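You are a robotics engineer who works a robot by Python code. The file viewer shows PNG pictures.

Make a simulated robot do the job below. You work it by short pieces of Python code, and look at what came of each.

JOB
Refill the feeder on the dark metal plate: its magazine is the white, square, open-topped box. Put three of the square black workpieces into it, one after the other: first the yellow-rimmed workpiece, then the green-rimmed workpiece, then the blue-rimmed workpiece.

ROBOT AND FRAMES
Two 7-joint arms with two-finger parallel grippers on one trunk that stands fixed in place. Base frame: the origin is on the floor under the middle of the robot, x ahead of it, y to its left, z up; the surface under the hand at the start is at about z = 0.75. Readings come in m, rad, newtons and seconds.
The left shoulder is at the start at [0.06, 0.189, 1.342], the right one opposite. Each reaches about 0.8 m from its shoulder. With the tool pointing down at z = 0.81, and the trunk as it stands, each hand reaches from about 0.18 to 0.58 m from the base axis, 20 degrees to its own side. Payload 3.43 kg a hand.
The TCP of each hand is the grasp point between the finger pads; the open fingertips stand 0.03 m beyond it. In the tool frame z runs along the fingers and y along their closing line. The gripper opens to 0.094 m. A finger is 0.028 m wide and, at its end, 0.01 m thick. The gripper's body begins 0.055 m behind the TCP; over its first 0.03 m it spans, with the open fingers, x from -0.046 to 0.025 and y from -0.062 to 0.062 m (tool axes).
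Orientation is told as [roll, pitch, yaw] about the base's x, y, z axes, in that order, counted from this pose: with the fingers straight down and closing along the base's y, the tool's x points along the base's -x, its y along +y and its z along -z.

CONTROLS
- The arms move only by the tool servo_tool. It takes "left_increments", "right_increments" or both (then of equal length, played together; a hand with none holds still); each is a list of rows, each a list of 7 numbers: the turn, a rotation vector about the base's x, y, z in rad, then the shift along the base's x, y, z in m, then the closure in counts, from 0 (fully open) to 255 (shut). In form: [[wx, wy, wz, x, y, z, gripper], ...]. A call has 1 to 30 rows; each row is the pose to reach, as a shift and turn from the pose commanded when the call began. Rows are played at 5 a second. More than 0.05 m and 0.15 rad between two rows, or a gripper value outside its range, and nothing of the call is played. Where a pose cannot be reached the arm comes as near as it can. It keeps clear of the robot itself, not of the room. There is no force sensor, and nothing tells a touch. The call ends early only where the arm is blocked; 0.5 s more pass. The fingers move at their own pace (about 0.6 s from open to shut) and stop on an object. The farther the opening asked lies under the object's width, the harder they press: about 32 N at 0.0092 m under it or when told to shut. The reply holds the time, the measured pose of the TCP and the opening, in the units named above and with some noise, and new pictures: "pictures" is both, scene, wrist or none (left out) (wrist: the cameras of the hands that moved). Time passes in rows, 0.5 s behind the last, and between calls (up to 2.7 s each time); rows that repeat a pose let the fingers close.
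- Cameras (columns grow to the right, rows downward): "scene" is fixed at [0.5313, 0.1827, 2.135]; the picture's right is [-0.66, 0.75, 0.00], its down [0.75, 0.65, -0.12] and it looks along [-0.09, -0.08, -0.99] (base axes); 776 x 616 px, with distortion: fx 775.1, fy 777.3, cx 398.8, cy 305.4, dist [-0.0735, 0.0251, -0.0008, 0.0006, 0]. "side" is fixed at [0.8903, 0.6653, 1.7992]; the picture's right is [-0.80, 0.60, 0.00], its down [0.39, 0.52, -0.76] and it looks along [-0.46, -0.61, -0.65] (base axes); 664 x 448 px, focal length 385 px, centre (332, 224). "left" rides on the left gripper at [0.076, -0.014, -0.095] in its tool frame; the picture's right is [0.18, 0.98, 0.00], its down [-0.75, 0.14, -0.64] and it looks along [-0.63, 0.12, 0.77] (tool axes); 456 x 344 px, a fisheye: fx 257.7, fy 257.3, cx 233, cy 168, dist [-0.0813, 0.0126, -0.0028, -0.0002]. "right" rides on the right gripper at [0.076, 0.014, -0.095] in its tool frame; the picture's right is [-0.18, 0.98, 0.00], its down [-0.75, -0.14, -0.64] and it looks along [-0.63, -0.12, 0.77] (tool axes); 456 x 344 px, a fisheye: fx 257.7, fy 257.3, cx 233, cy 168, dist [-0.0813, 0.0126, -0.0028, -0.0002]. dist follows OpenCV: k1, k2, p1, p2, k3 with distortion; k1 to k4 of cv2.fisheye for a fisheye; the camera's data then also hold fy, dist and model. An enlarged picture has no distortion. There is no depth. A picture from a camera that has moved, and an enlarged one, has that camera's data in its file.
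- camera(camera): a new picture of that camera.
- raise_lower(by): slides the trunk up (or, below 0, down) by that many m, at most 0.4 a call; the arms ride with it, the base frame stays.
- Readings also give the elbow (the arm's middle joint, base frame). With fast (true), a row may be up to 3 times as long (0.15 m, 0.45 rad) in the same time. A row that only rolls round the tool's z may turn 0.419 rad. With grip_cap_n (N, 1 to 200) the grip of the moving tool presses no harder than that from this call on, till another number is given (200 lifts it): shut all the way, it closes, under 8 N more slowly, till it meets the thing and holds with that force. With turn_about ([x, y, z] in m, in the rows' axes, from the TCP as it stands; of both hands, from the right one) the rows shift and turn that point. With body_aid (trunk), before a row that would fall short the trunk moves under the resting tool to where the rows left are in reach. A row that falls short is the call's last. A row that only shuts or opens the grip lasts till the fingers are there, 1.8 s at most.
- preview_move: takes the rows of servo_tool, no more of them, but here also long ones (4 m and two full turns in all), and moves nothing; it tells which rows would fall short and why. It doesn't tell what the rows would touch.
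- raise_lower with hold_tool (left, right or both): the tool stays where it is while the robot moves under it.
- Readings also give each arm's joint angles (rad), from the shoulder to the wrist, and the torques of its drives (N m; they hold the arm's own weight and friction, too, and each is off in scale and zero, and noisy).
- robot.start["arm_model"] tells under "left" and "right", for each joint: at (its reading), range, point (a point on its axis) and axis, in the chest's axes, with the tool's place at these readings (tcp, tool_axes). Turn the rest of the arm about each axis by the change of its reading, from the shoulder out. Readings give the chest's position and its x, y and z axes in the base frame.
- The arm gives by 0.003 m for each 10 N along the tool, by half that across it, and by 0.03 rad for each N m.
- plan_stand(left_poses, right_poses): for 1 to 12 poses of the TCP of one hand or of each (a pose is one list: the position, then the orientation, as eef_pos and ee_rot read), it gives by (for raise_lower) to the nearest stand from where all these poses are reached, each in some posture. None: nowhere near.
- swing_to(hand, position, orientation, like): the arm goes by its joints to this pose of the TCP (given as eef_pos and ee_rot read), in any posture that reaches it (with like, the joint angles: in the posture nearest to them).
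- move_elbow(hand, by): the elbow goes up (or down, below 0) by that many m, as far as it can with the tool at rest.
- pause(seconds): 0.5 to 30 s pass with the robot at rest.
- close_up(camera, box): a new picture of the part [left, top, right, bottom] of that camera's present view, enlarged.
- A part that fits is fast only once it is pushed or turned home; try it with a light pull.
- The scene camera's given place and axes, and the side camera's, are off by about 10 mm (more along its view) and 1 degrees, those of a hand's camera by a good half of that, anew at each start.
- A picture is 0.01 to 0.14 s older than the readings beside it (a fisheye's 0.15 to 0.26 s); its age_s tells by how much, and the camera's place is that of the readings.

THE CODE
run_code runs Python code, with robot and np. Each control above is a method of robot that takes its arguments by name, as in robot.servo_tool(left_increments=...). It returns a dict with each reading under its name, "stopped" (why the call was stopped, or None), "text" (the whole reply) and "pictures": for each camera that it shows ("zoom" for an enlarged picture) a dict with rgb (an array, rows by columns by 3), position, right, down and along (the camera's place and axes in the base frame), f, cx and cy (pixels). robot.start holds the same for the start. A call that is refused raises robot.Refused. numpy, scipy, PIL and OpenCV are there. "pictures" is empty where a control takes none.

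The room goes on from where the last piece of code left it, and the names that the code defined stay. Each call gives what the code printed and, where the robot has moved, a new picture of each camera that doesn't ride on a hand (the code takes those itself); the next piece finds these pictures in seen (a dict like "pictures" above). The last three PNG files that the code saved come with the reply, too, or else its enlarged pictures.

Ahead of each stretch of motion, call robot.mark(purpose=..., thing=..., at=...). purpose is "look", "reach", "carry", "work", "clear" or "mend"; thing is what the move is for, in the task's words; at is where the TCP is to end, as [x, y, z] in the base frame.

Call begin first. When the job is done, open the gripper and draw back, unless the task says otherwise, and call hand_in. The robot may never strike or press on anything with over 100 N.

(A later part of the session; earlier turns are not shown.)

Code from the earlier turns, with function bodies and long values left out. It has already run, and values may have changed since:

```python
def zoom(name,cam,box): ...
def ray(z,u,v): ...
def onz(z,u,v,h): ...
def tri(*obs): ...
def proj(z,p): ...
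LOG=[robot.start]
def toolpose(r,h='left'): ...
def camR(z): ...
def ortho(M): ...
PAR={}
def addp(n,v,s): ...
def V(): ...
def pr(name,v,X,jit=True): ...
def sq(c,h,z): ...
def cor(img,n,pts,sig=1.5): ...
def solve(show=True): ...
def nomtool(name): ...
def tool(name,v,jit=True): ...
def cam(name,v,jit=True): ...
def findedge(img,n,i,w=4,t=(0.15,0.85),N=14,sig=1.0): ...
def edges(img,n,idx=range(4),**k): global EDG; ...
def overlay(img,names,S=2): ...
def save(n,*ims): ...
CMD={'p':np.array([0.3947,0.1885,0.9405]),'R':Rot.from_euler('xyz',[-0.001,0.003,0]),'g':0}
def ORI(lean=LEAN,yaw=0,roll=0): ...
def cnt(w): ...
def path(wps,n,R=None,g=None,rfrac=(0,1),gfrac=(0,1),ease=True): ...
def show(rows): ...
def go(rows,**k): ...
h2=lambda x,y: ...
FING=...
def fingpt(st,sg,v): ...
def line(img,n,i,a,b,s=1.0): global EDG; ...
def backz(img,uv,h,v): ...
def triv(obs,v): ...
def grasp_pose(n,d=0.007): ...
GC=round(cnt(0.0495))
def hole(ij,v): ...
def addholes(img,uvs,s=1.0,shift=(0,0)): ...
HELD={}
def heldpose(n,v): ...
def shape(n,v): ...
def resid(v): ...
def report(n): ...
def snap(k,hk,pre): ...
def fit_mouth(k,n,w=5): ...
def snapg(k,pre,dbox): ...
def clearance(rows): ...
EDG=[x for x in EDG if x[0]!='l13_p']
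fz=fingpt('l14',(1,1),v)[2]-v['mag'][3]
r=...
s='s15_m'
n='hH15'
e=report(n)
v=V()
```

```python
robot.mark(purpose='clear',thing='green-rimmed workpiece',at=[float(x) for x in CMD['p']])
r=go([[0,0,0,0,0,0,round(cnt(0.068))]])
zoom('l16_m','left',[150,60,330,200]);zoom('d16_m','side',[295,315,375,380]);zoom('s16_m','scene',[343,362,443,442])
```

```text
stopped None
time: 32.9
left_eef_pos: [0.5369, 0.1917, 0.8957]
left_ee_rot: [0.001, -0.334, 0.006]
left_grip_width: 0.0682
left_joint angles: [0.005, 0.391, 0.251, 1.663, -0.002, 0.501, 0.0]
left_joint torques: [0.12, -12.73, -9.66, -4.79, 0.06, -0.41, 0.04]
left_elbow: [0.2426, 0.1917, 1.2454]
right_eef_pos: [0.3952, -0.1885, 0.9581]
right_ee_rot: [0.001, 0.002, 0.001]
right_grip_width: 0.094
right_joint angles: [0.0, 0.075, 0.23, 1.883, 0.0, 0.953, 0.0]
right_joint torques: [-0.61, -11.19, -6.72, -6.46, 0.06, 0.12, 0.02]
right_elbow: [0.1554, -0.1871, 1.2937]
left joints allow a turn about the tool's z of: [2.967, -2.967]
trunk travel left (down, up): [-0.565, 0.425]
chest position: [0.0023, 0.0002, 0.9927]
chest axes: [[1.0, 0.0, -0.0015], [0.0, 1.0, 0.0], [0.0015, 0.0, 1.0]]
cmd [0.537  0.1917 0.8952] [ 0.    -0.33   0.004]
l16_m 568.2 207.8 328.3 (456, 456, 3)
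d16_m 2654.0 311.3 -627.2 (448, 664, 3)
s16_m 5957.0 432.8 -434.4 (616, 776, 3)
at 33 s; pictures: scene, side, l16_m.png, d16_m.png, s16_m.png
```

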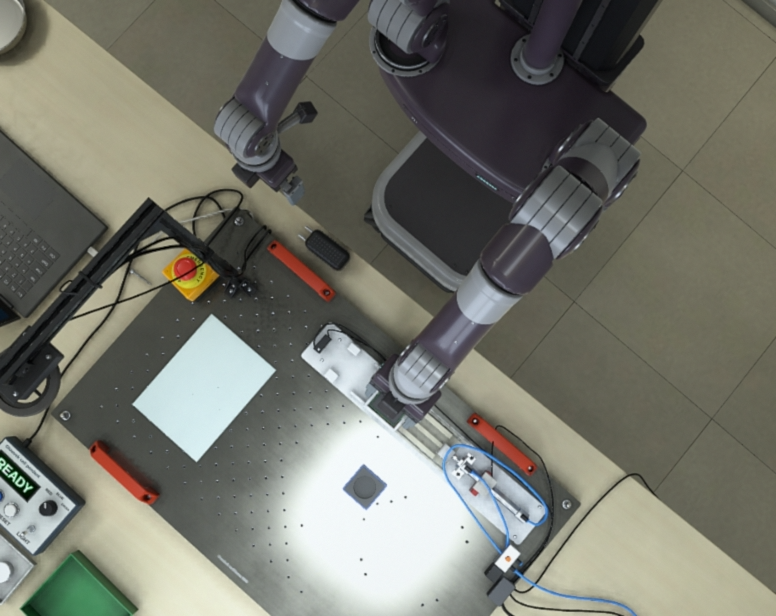

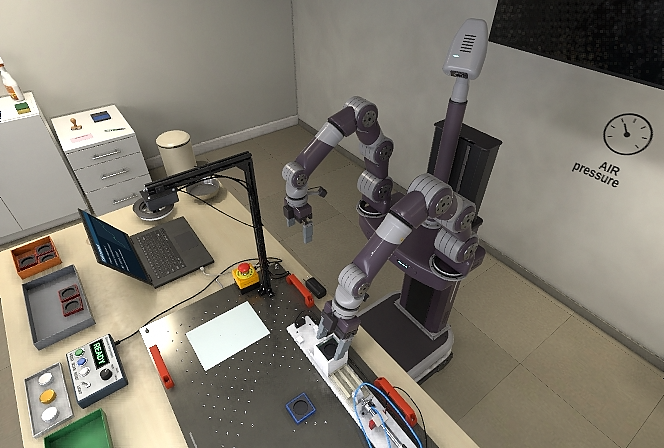

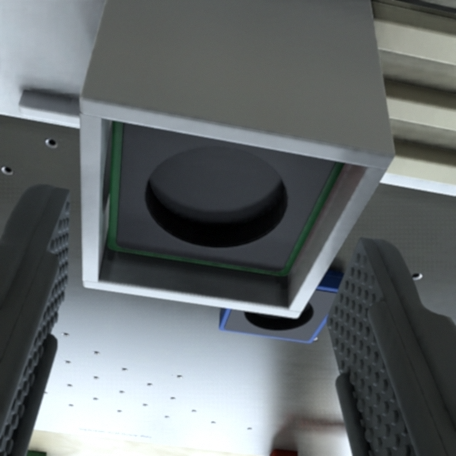

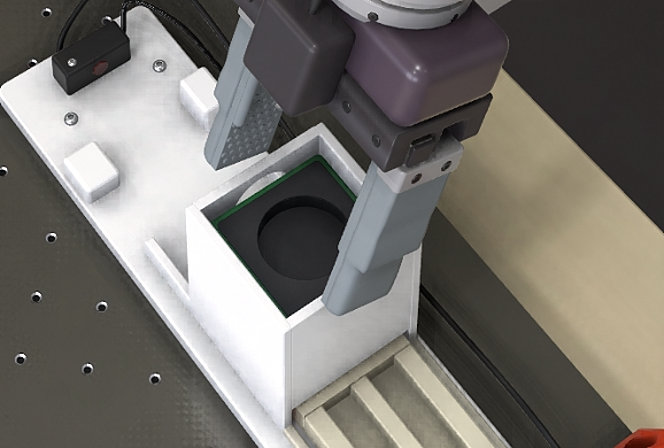

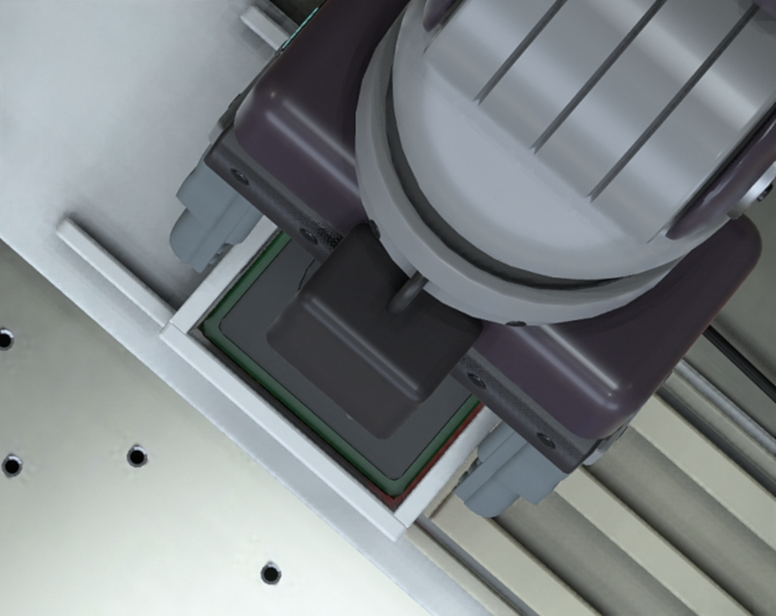

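```python
v=V()
print('green top',triv([('d16_m',(318,159)),('s_mag',(370,152))],v), backz('d16_m',(318,159),0.851,v))
zoom('s_hose','scene',[425,425,565,565]);zoom('d_hose','side',[340,368,440,448])
for lean in (0.33,0.30):
    cz=0.0294*np.cos(lean)+0.0135*np.sin(lean)
    tg=np.array([v['B'][0]-0.0044+0.001,v['B'][1],v['psz'][2]-0.009+cz]);print(lean,tg)
    rows=path([[0.541,0.193,0.906],[0.58,0.21,0.908],[0.63,0.235,0.88],[0.667,0.248,0.842],tg],13,g=cnt(0.074),gfrac=(0.05,0.4),R=ORI(lean,yaw=0.003),rfrac=(0.1,0.9))
    print(robot.preview_move(left_increments=rows)['text']);clearance(rows)
```

```text
green top (array([0.5161, 0.1671, 0.8542]), array([0.0002, 0.0002])) [0.5147 0.1655 0.851 ]
s_hose 3349.1 -31.8 -516.4 (616, 776, 3)
d_hose 2156.4 7.2 -806.4 (448, 664, 3)
0.33 [0.6764 0.2498 0.814 ]
every row is in reach
clearance cam/finger/body (mm)
 [[120. 123. 118. 110. 102.  89.  75.  62.  47.  33.  20.  11.   7.]
 [  4.  11.  12.  13.  16.  29.  42.  53.  63.  67.  69.  71.  72.]
 [ 82.  88.  89.  90.  88.  78.  65.  58.  55.  56.  57.  57.  56.]]
0.3 [0.6764 0.2498 0.8139]
every row is in reach
clearance cam/finger/body (mm)
 [[120. 123. 118. 110. 103.  90.  77.  64.  50.  36.  23.  14.  10.]
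 [  4.  11.  12.  13.  16.  29.  42.  54.  64.  68.  71.  73.  73.]
 [ 82.  88.  89.  90.  88.  79.  66.  59.  57.  58.  59.  59.  58.]]
at 33 s; pictures: scene, side, s_hose.png, d_hose.png
```

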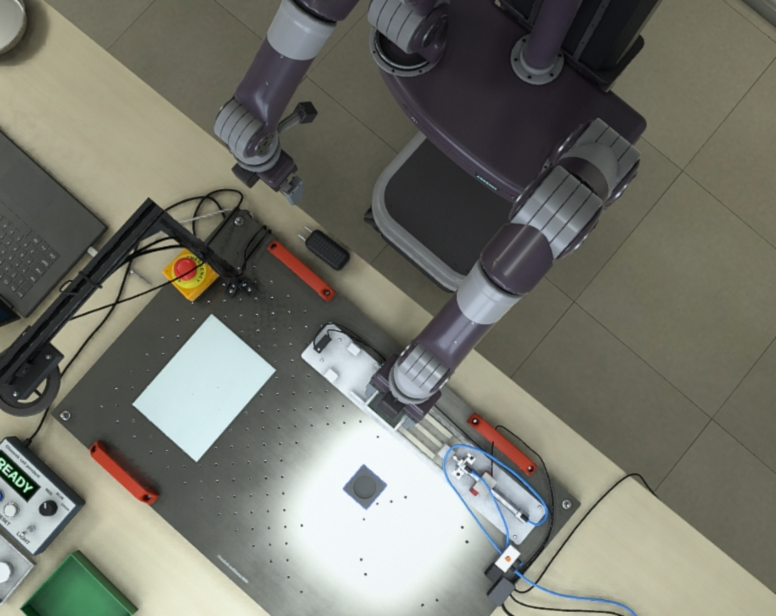

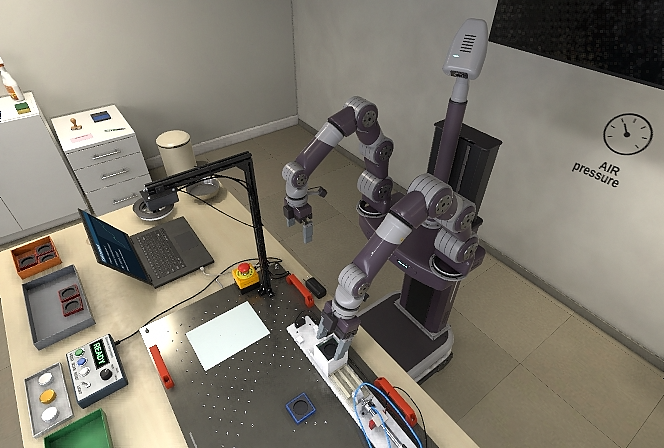

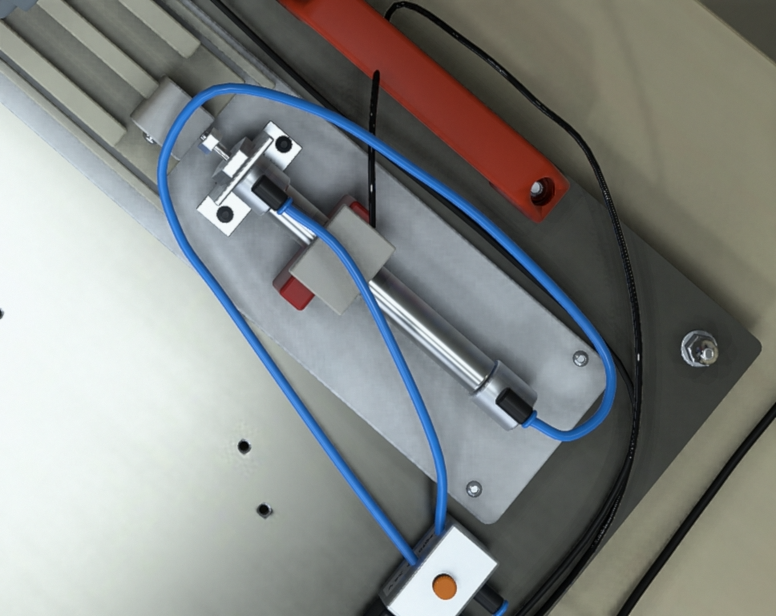

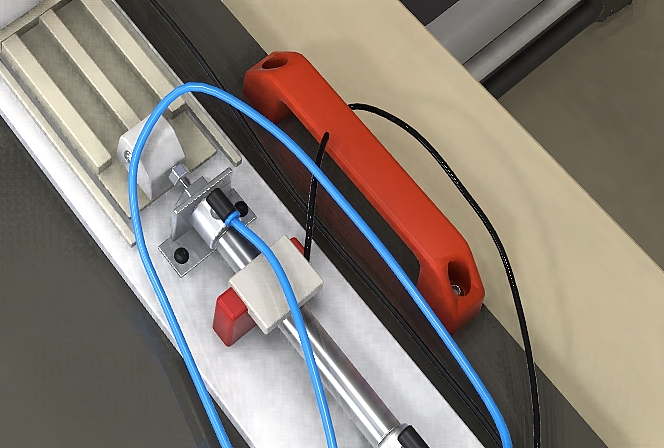

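```python
tg=np.array([v['B'][0]-0.0044+0.001,v['B'][1],0.8136])
rows=path([[0.541,0.193,0.906],[0.58,0.21,0.908],[0.63,0.235,0.88],[0.667,0.248,0.842],tg],14,g=cnt(0.074),gfrac=(0.05,0.4),R=ORI(yaw=0.003))
robot.mark(purpose='reach',thing='blue-rimmed workpiece',at=[float(x) for x in tg])
r=go(rows)
snapg(17,CMD['p']+[-0.001,0,0],[260,350,360,425])
save('o1',overlay('l17_p',['Bk']));save('o2',overlay('d17_p',['Bk']))
```

```text
stopped None
time: 36.1
left_eef_pos: [0.6761, 0.2484, 0.8147]
left_ee_rot: [0.0, -0.334, 0.006]
left_grip_width: 0.0734
left_joint angles: [0.108, 1.047, 0.077, 0.948, 0.049, 0.735, -0.134]
left_joint torques: [0.01, -18.94, -11.1, -4.93, 0.13, -0.49, 0.02]
left_elbow: [0.3567, 0.2189, 1.1098]
right_eef_pos: [0.3953, -0.1884, 0.9581]
right_ee_rot: [0.001, 0.002, 0.001]
right_grip_width: 0.094
right_joint angles: [0.0, 0.072, 0.23, 1.885, 0.0, 0.953, 0.0]
right_joint torques: [-0.77, -10.69, -6.67, -6.58, 0.05, 0.12, 0.04]
right_elbow: [0.1526, -0.1916, 1.2929]
left joints allow a turn about the tool's z of: [2.793, -3.142]
trunk travel left (down, up): [-0.565, 0.425]
chest position: [0.0022, -0.0006, 0.9922]
chest axes: [[1.0, 0.0, -0.0021], [0.0, 1.0, -0.0002], [0.0021, 0.0002, 1.0]]
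cmd [0.6764 0.2498 0.8136] [ 0.    -0.33   0.003]
at 36 s; pictures: scene, side, o1.png, o2.png
```

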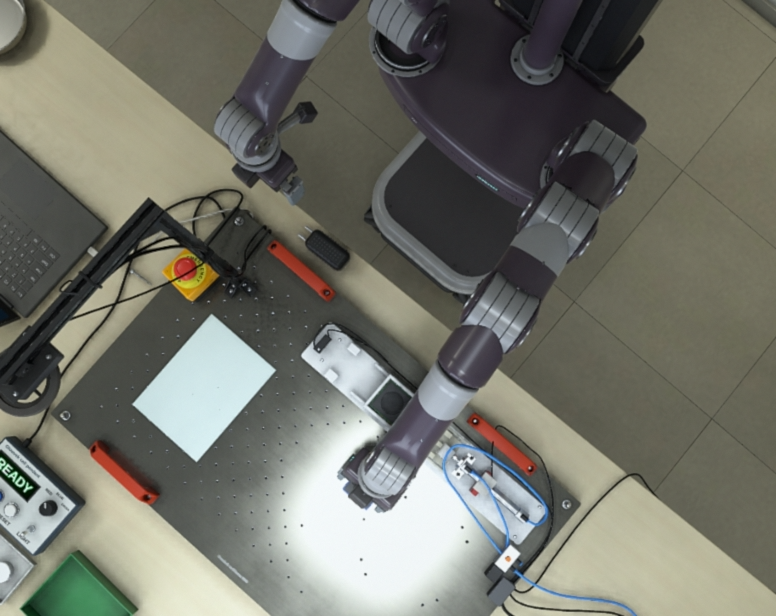

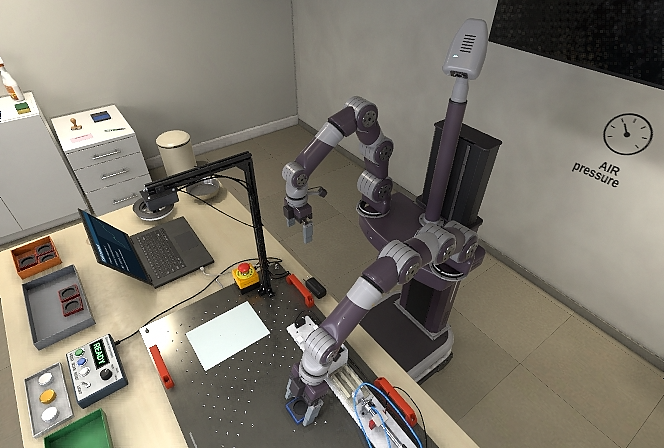

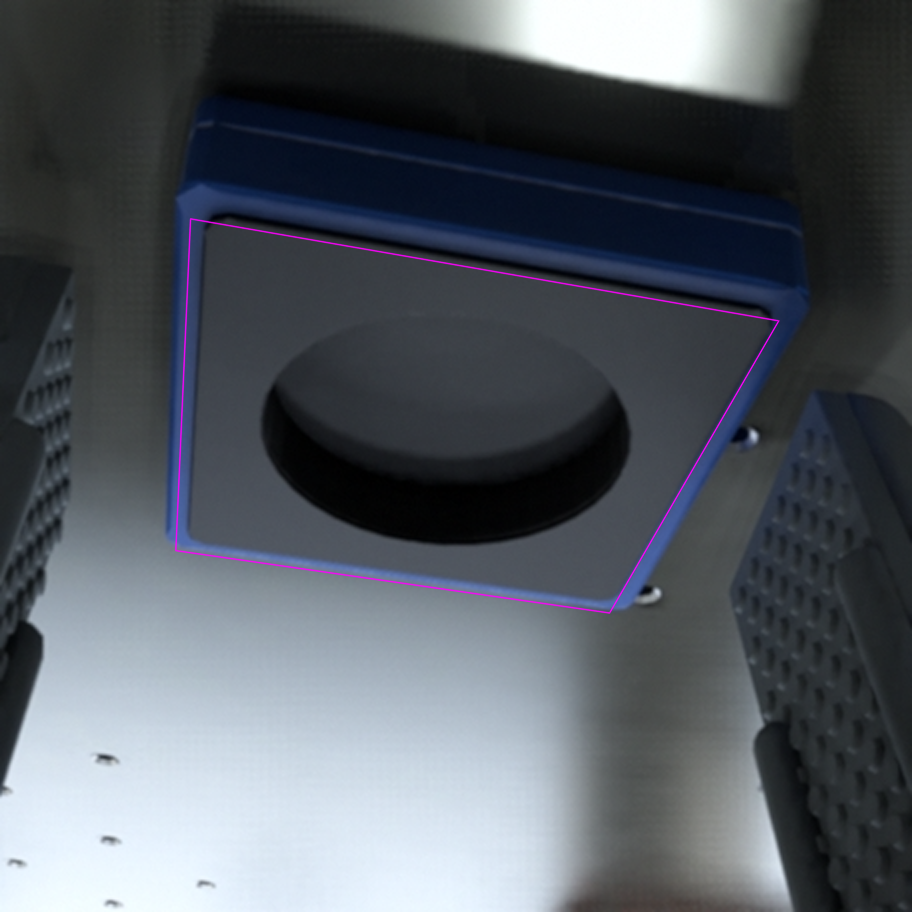

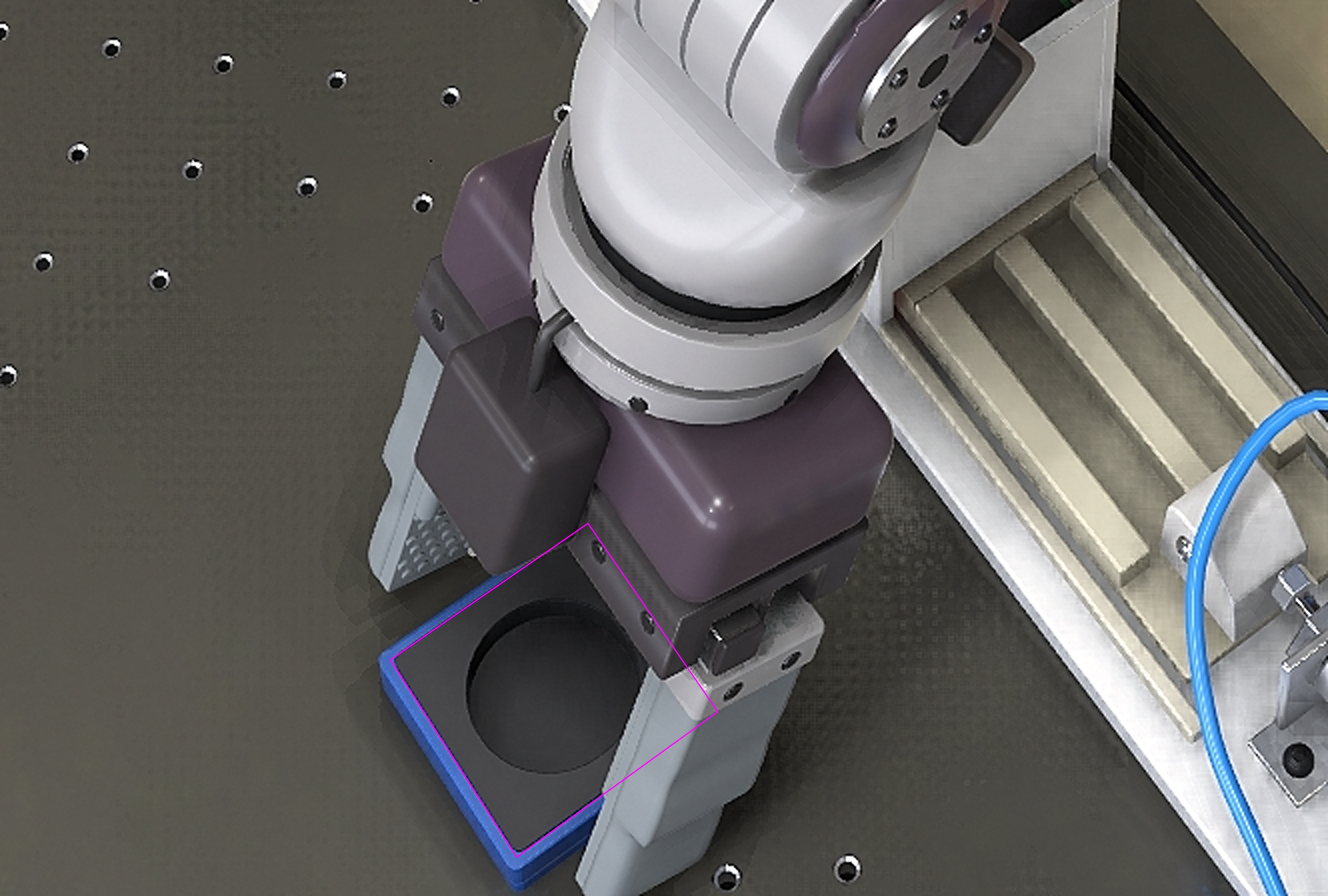

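```python
r=robot.pause(seconds=0.5);LOG.append(r);print(r['left_eef_pos'],r['left_ee_rot'],r['left_grip_width'],r['left_joint torques'])
snapg(17,CMD['p']+[-0.001,0,0],[260,350,360,425])
save('o1',overlay('l17_p',['Bk']));save('o2',overlay('d17_p',['Bk']))
```

```text
[0.676, 0.2484, 0.8148] [0.001, -0.334, 0.006] 0.0734 [0.02, -18.67, -11.65, -5.42, 0.11, -0.44, 0.05]
at 37 s; pictures: scene, side, o1.png, o2.png
```

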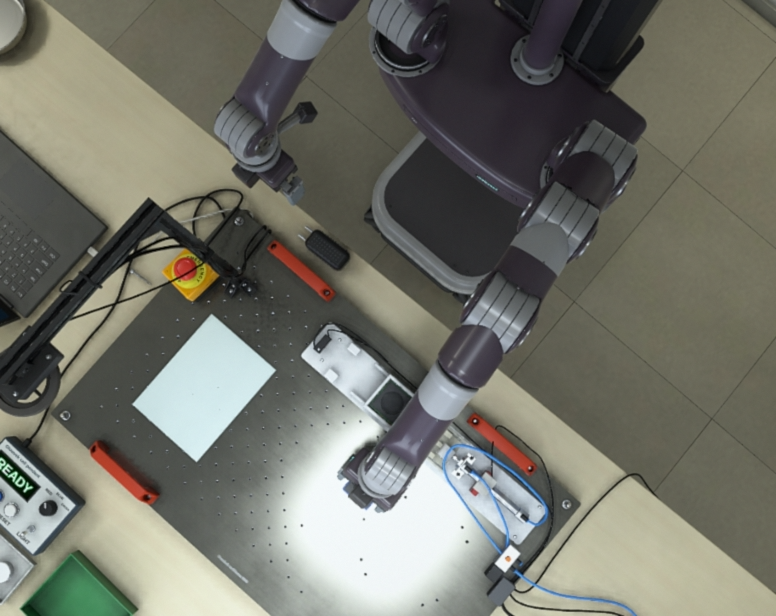

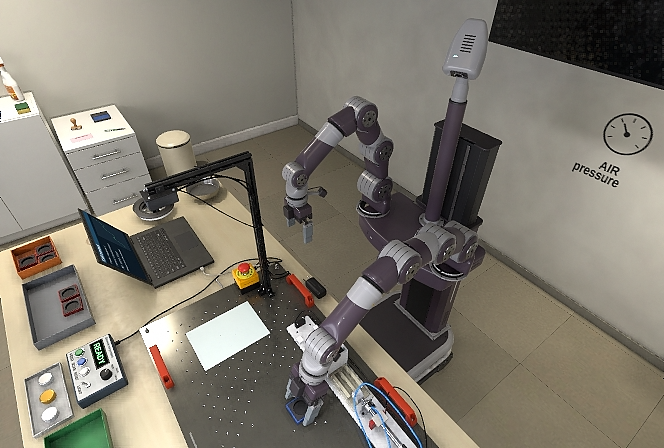

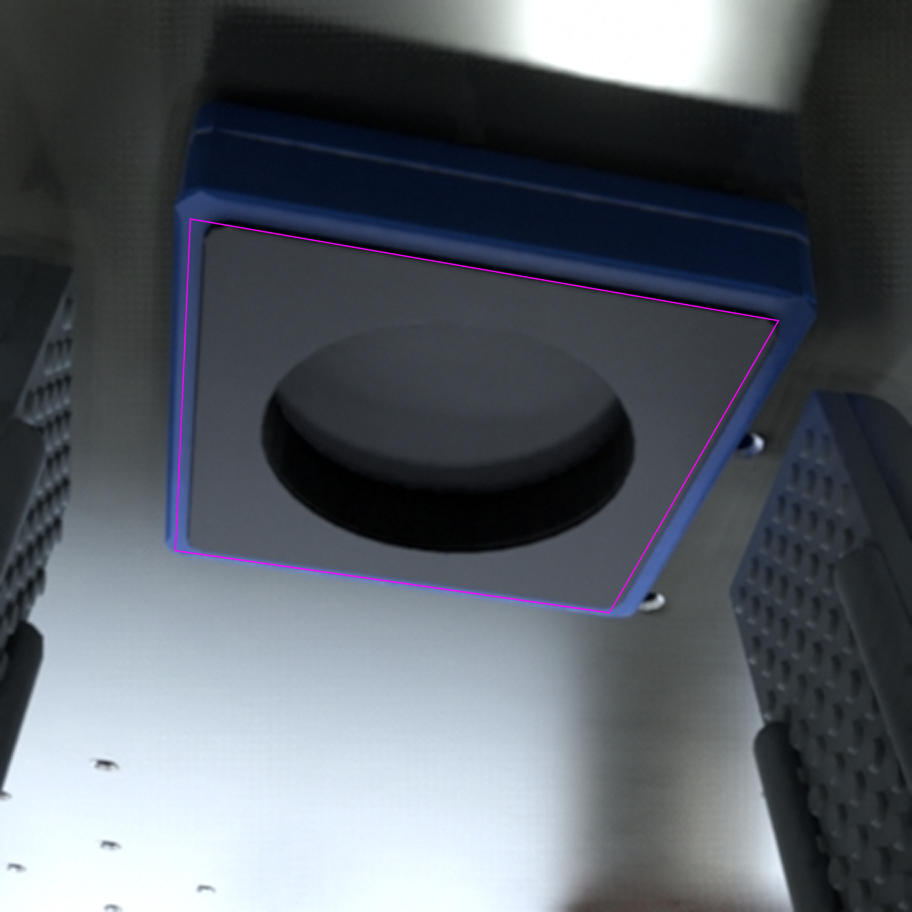

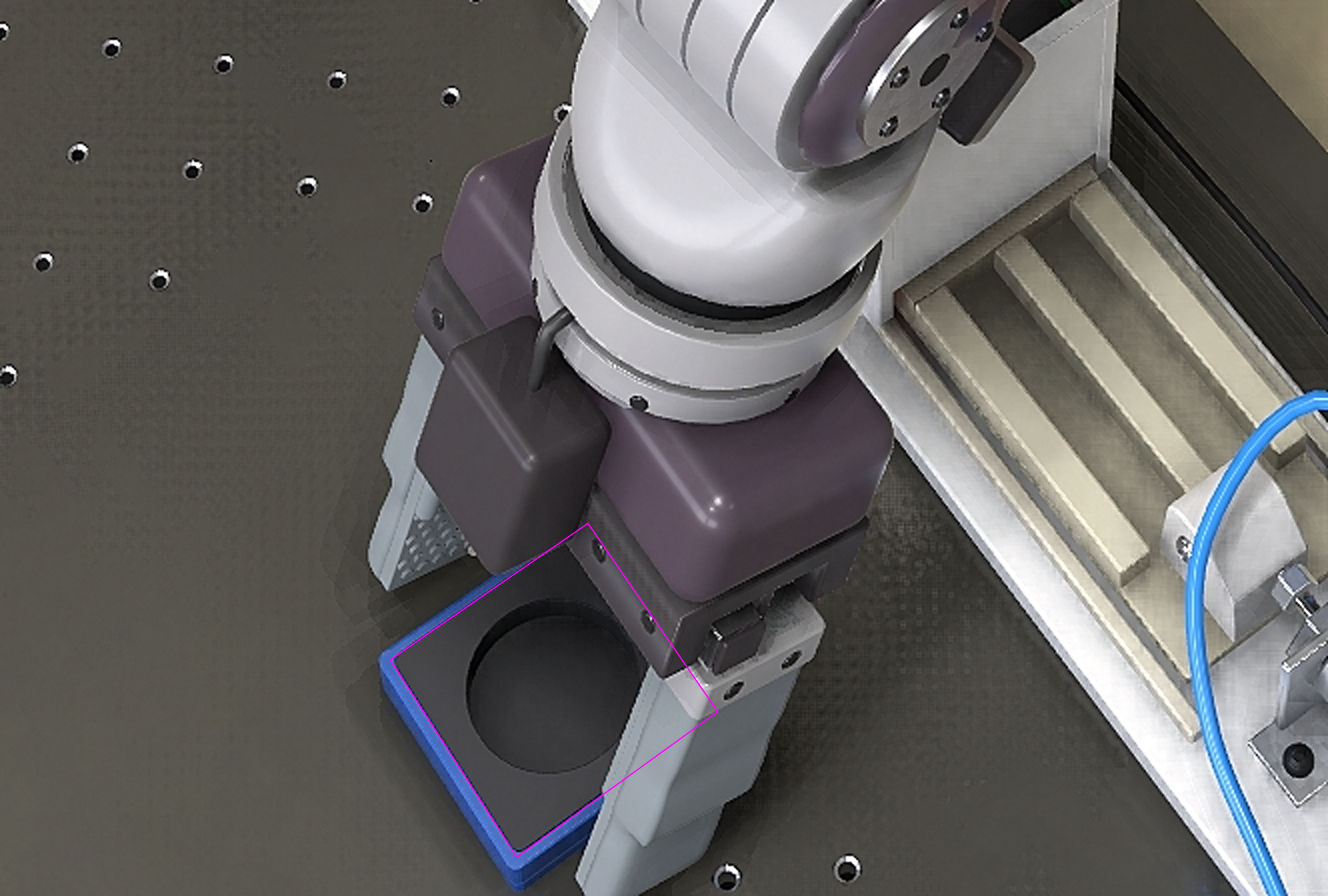

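```python
cor('l17_p','Bk',[h2(205,221),h2(785,321),h2(619,608),h2(188,546)],3)
FING.append(('d17_p','l17',(-1,-1),h2(388,591),1.5))
solve(False);edges('l17_p','Bk',w=4,sig=1);solve(False)
v=V();t=tool('l17',v)[0];dep=v['psz'][2]-fingpt('l17',(1,1),v)[2]
print('tool',t,'actual-cmd',t-CMD['p'],'piece-tool',v['B'][:2]-t[:2],'depth',dep,'yellow depth',heldpose('hY3',v)[0][2]-fingpt('l3',(1,1),v)[2])
dz=0.0 if dep>0.0086 else float(dep-0.0092)
if 0.007<dep<0.0102:
    r=go([[0,0,0,0,0,dz,round(cnt(0.060))],[0,0,0,0,0,dz,GC]])
    snapg(18,t+[0,0,dz],[260,350,360,425])
    addp('hB',[v['B'][0]-t[0],0,v['psz'][2]-t[2]-dz,0,0,0],[.001,.001,.001,.01,.01,.01]);HELD['hB18']=('l18','hB')
    print(V()['hB'],V()['hH'],V()['hY'])
    save('o1',overlay('l18_p',['hB18k']))
```

```text
rms 0.5971090542630648
rms 0.5968871254267853
tool [0.6751 0.2486 0.8142] actual-cmd [-0.0013 -0.0011  0.0006] piece-tool [0.0048 0.0011] depth 0.00869340803733798 yellow depth 0.008520181603643873
stopped None
time: 37.3
left_eef_pos: [0.6758, 0.2483, 0.8146]
left_ee_rot: [0.0, -0.333, 0.006]
left_grip_width: 0.0553
left_joint angles: [0.108, 1.049, 0.077, 0.948, 0.049, 0.737, -0.134]
left_joint torques: [-0.18, -18.19, -11.41, -5.3, 0.05, -0.43, 0.04]
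left_elbow: [0.3567, 0.2189, 1.1098]
right_eef_pos: [0.3952, -0.1884, 0.9581]
right_ee_rot: [0.001, 0.002, 0.001]
right_grip_width: 0.094
right_joint angles: [0.0, 0.072, 0.23, 1.885, 0.0, 0.953, 0.0]
right_joint torques: [-0.69, -11.25, -6.96, -6.45, 0.06, 0.09, 0.01]
right_elbow: [0.1526, -0.1916, 1.2929]
left joints allow a turn about the tool's z of: [2.793, -3.142]
trunk travel left (down, up): [-0.565, 0.425]
chest position: [0.0021, -0.0006, 0.9922]
chest axes: [[1.0, 0.0, -0.002], [0.0, 1.0, -0.0002], [0.002, 0.0002, 1.0]]
cmd [0.6764 0.2498 0.8136] [ 0.    -0.33   0.003]
[ 0.0048  0.     -0.0232  0.      0.      0.    ] [ 0.0046  0.0002 -0.0228 -0.0027  0.0006 -0.0048] [ 0.0042 -0.0001 -0.0234  0.0025 -0.002  -0.0007]
at 37 s; pictures: scene, side, o1.png
```

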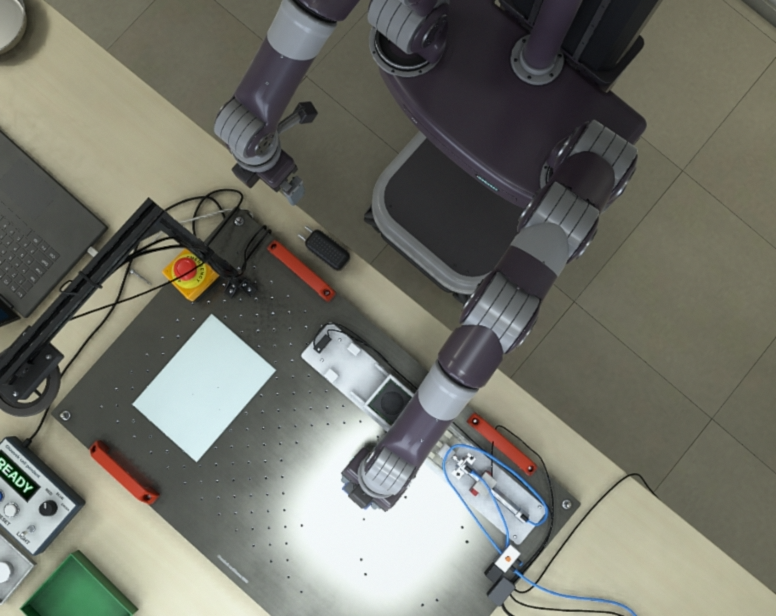

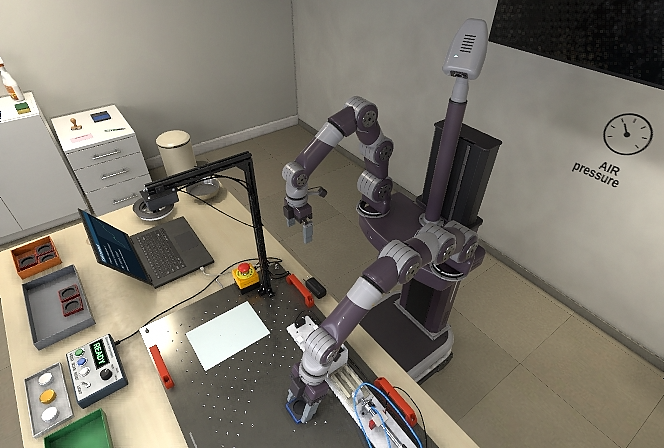

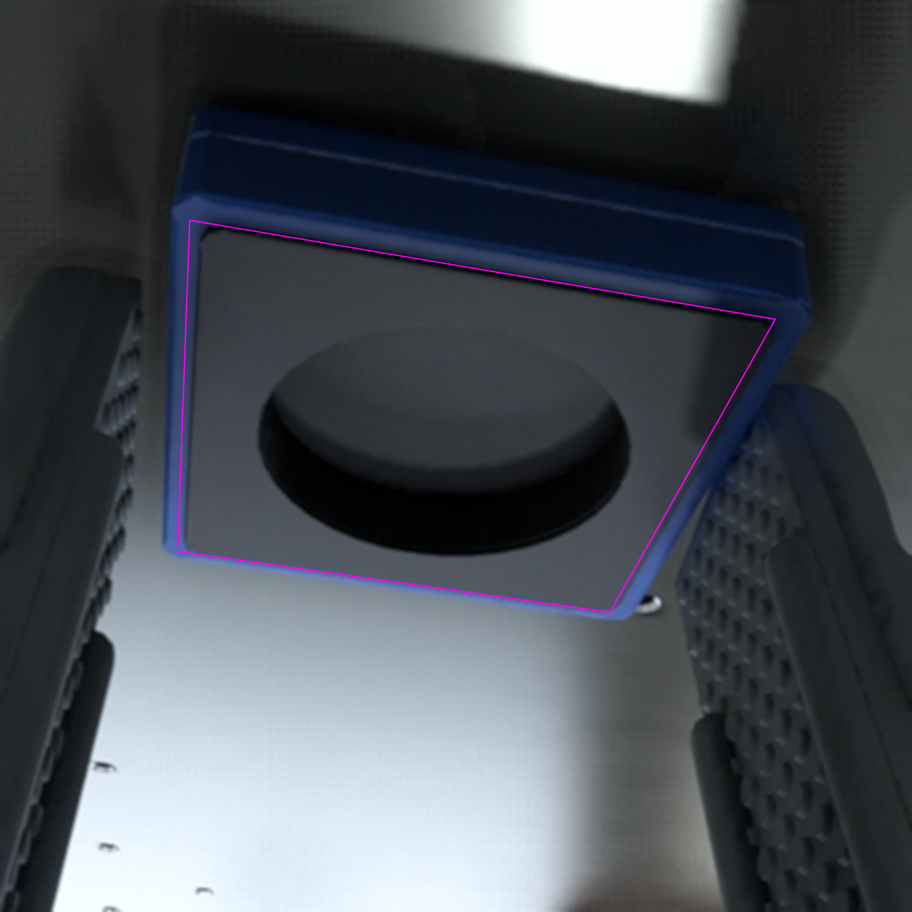

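```python
rel=np.array([0.5371,0.1913,0.8952]);hover=np.array([rel[0],rel[1],0.9012])
robot.mark(purpose='carry',thing='blue-rimmed workpiece',at=[float(x) for x in rel])
rows=path([[0.674,0.249,0.838],[0.650,0.238,0.885],[0.607,0.218,0.912],[0.558,0.198,0.914],hover],13,R=ORI(yaw=0.004))
rows=rows[:-1]+[list((0.25*np.array(rows[-2])+0.75*np.array(rows[-1])).astype(float)),rows[-1]]
rows=[[float(x) for x in q] for q in rows]
show(rows);clearance(rows)
if 'every row' in robot.preview_move(left_increments=rows)['text']:
    r=go(rows)
    n=snap(19,'hB',CMD['p']+[-0.0008,0.0,0.0006])
    save('o1',overlay('l19_m',[n+'k','mi']));save('o2',overlay('s19_m',[n+'k','mi']))
```

```text
[0.6763 0.2497 0.8173] [ 0. -0.  0.] 121.0
[0.6755 0.2495 0.8273] [ 0.     -0.      0.0001] 121.0
[0.6733 0.2487 0.8418] [ 0.     -0.      0.0001] 121.0
[0.6666 0.2458 0.8601] [ 0.     -0.      0.0002] 121.0
[0.655  0.2403 0.879 ] [ 0.     -0.      0.0003] 121.0
[0.64   0.2333 0.8948] [ 0.     -0.      0.0004] 121.0
[0.6201 0.2239 0.9083] [ 0.     -0.      0.0006] 121.0
[0.5994 0.2147 0.9126] [ 0.     -0.      0.0007] 121.0
[0.5786 0.2059 0.9136] [ 0.     -0.      0.0008] 121.0
[0.5608 0.199  0.914 ] [ 0.     -0.      0.0009] 121.0
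[0.5479 0.1946 0.9102] [ 0.     -0.      0.0009] 121.0
[0.5399 0.1921 0.9037] [ 0.    -0.     0.001] 121.0
[0.5378 0.1915 0.9018] [ 0.    -0.     0.001] 121.0
[0.5371 0.1913 0.9012] [ 0.    -0.     0.001] 121.0
max step 0.025824265891815006
every row is in reach
clearance cam/finger/body (mm)
 [[ 11.  20.  35.  53.  71.  87. 100. 106. 113. 120. 123. 122. 122. 122.]
 [ 72.  71.  72.  72.  67.  58.  44.  27.  18.  19.  15.   8.   7.   6.]
 [ 57.  60.  61.  65.  72.  80.  90.  94.  95.  96.  92.  86.  84.  84.]]
stopped None
time: 40.3
left_eef_pos: [0.5366, 0.1922, 0.9017]
left_ee_rot: [0.0, -0.333, 0.006]
left_grip_width: 0.0553
left_joint angles: [0.007, 0.37, 0.271, 1.642, 0.0, 0.524, -0.002]
left_joint torques: [-0.05, -12.92, -10.21, -5.07, 0.12, -0.35, 0.0]
left_elbow: [0.2379, 0.1906, 1.2461]
right_eef_pos: [0.3952, -0.1885, 0.958]
right_ee_rot: [0.001, 0.002, 0.001]
right_grip_width: 0.094
right_joint angles: [0.0, 0.075, 0.23, 1.883, 0.0, 0.953, 0.0]
right_joint torques: [-0.67, -11.6, -6.8, -6.26, 0.03, 0.11, 0.01]
right_elbow: [0.154, -0.1888, 1.2945]
left joints allow a turn about the tool's z of: [2.967, -2.967]
trunk travel left (down, up): [-0.565, 0.425]
chest position: [0.0004, -0.0011, 0.9927]
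chest axes: [[1.0, 0.0, -0.0015], [0.0, 1.0, 0.0], [0.0015, 0.0, 1.0]]
cmd [0.5371 0.1913 0.9012] [ 0.    -0.33   0.004]
at 40 s; pictures: scene, side, o1.png, o2.png
```

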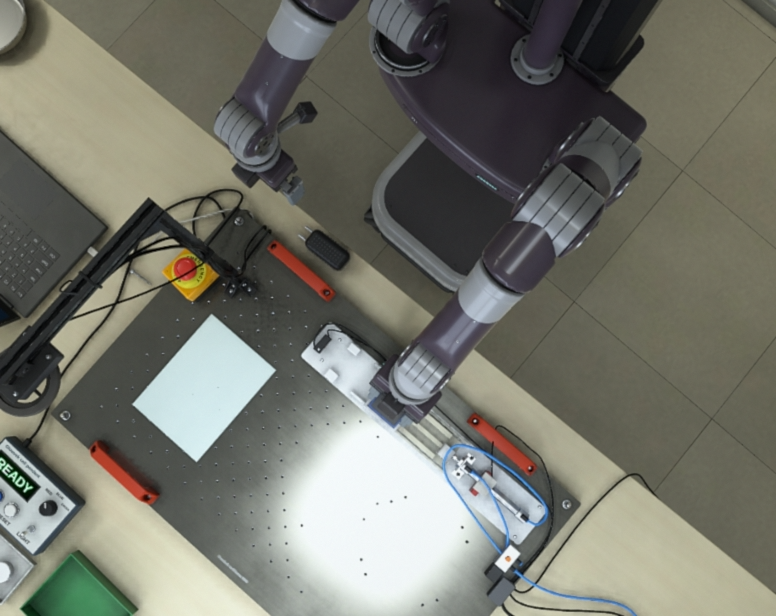

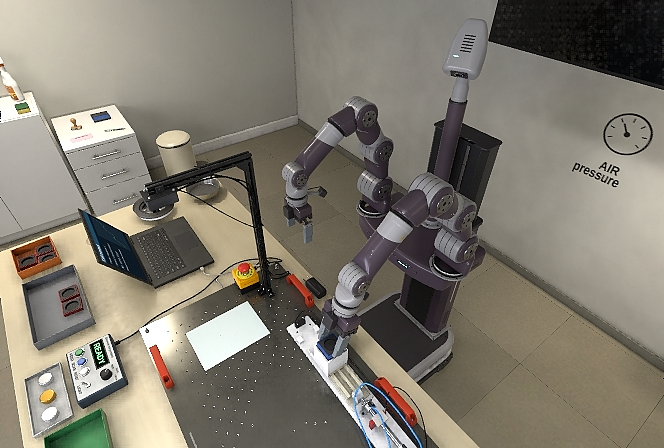

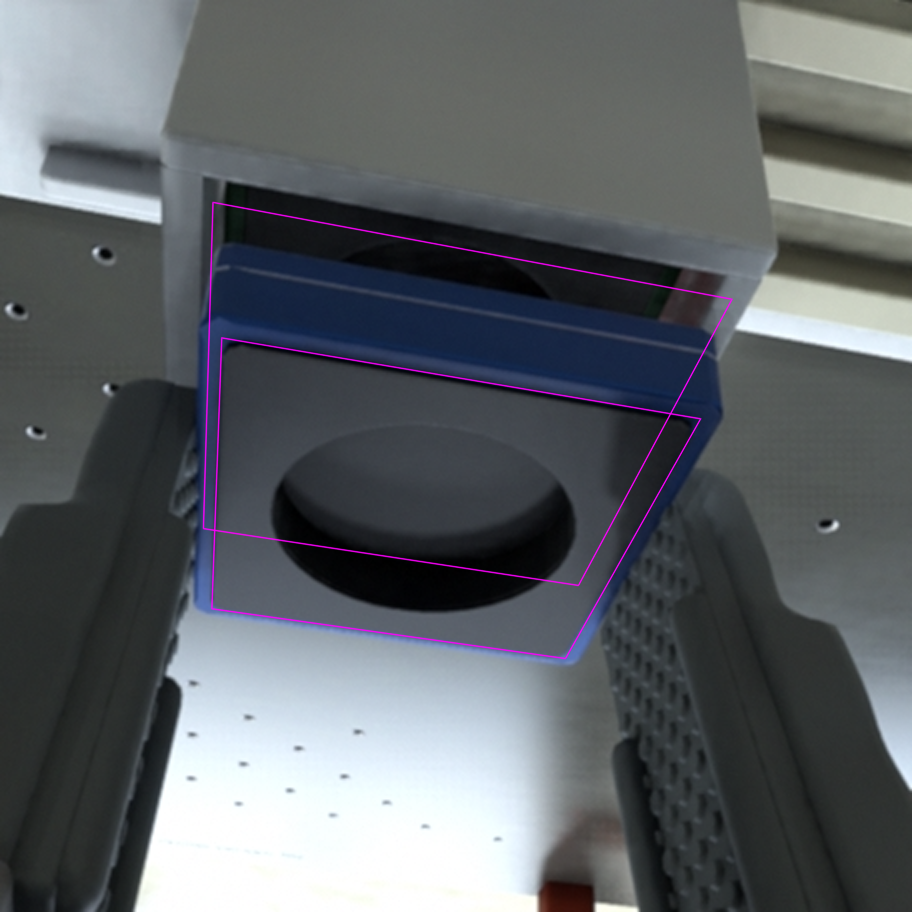

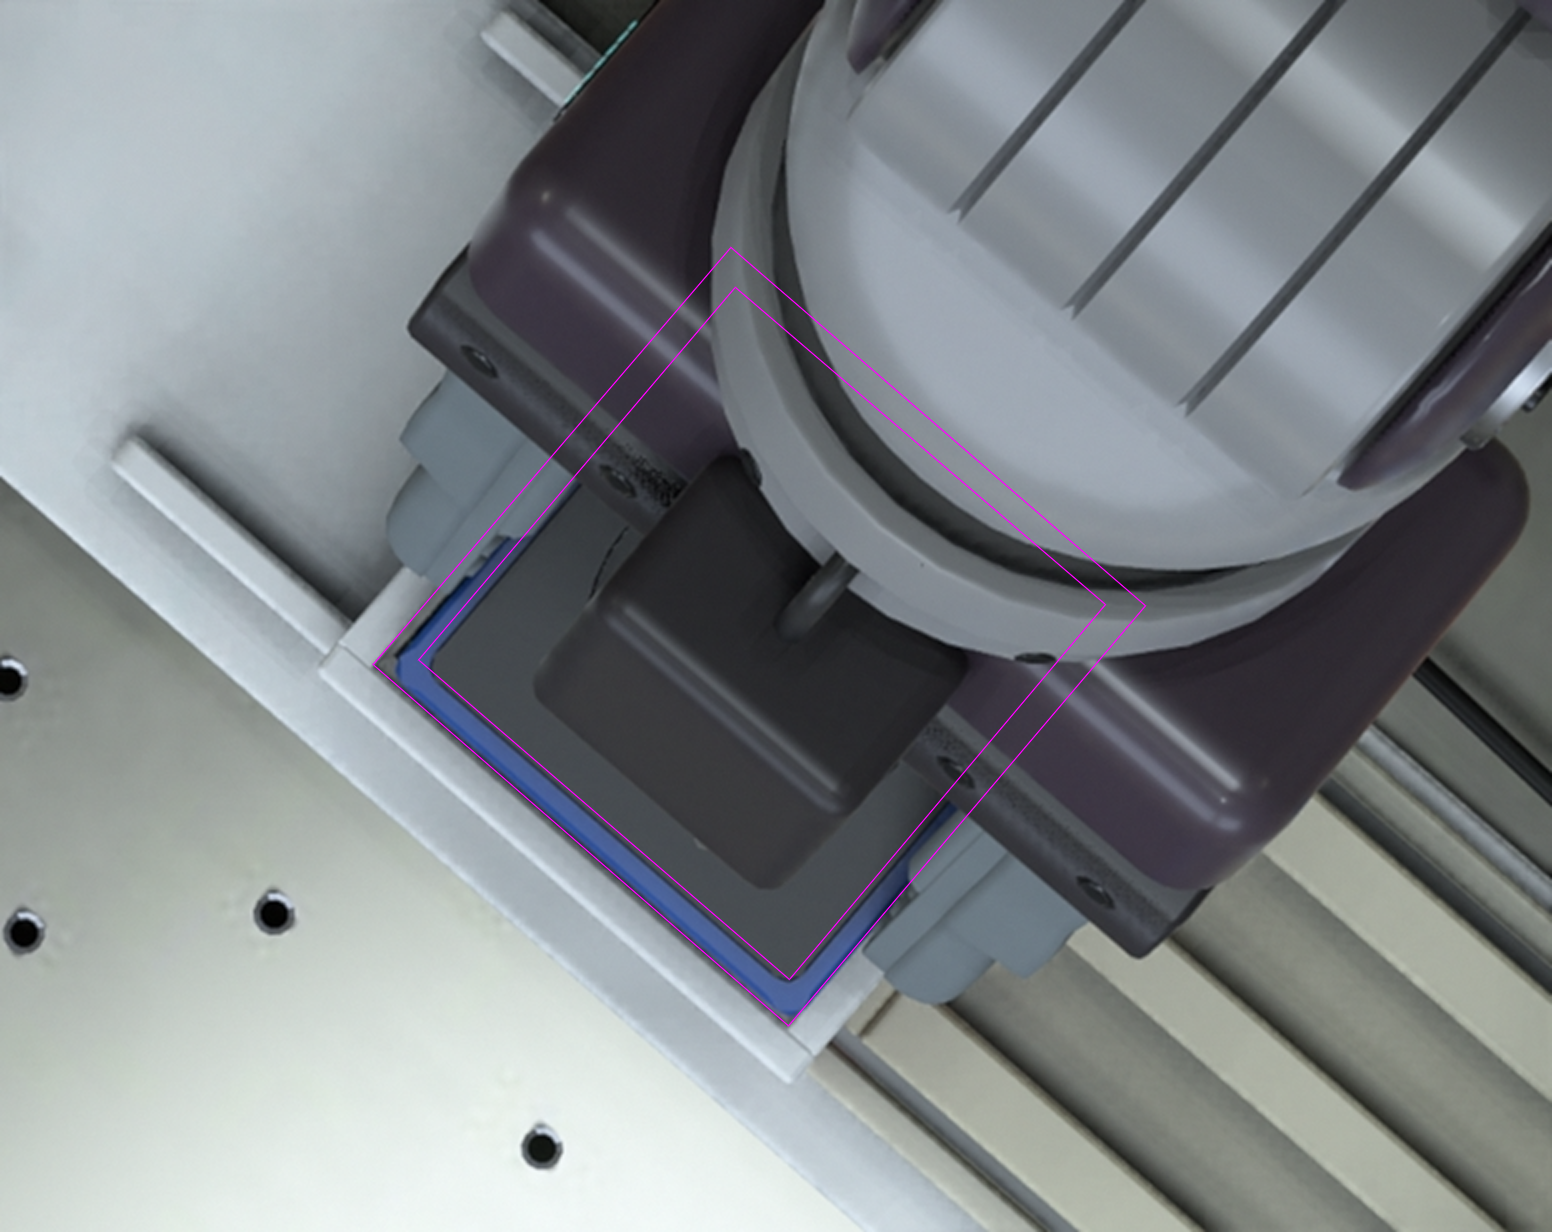

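```python
n='hB19';s='s19_m'
cor(s,n+'k',[None,None,h2(790,985),h2(426,664)],2)
edges('l19_m',n+'k',w=4,sig=1);solve(False)
edges(s,n+'k',[2],w=4,sig=.5);edges(s,n+'k',[1],w=4,t=(.68,.92),sig=.5);edges(s,n+'k',[3],w=4,t=(.08,.32),sig=.5)
edges('d19_m',n+'k',[2,3],w=3,sig=.6);solve(False);e=report(n);v=V();print(v['hB'])
if max(abs(e[0]),abs(e[1]))<0.0015:
    act=tool('l19',v)[0];dl=np.array([-0.5*e[0],-0.6*e[1],0.8950-CMD['p'][2]]);print(dl)
    r=go(path([CMD['p']+dl*[1,1,0.35],CMD['p']+dl],4))
    n=snap(20,'hB',act+dl)
    save('o1',overlay('l20_m',[n+'k','mi']));save('o2',overlay('s20_m',[n+'k','mi']));save('o3',overlay('d20_m',[n+'k']))
```

```text
rms 0.5929410119449008
rms 0.5964860063234564
bottom centre - mouth (mm) [0.2546 0.8042 4.3813] rot [0.0001 0.0014 0.0011] mag yaw 0.001812956868310903
finger corners over rim [np.float64(8.01), np.float64(8.01)] actual-cmd [-0.4085  1.0173  1.093 ]
[ 0.0051 -0.0002 -0.023   0.0001  0.0044 -0.0047]
[-0.0001 -0.0005 -0.0062]
stopped None
time: 41.3
left_eef_pos: [0.5348, 0.191, 0.8954]
left_ee_rot: [0.0, -0.333, 0.004]
left_grip_width: 0.0553
left_joint angles: [0.003, 0.377, 0.279, 1.646, -0.002, 0.506, 0.002]
left_joint torques: [-0.02, -11.63, -9.17, -4.46, 0.16, -0.43, 0.01]
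left_elbow: [0.243, 0.1899, 1.2431]
right_eef_pos: [0.3952, -0.1885, 0.9581]
right_ee_rot: [0.001, 0.002, 0.001]
right_grip_width: 0.094
right_joint angles: [0.0, 0.075, 0.23, 1.883, 0.0, 0.953, 0.0]
right_joint torques: [-0.65, -11.15, -6.75, -6.53, 0.03, 0.07, 0.02]
right_elbow: [0.154, -0.1888, 1.2945]
left joints allow a turn about the tool's z of: [2.967, -2.967]
trunk travel left (down, up): [-0.565, 0.425]
chest position: [0.0004, -0.001, 0.9927]
chest axes: [[1.0, 0.0, -0.0015], [0.0, 1.0, 0.0], [0.0015, 0.0, 1.0]]
cmd [0.537  0.1908 0.895 ] [ 0.    -0.33   0.004]
at 41 s; pictures: scene, side, o1.png, o2.png, o3.png
```

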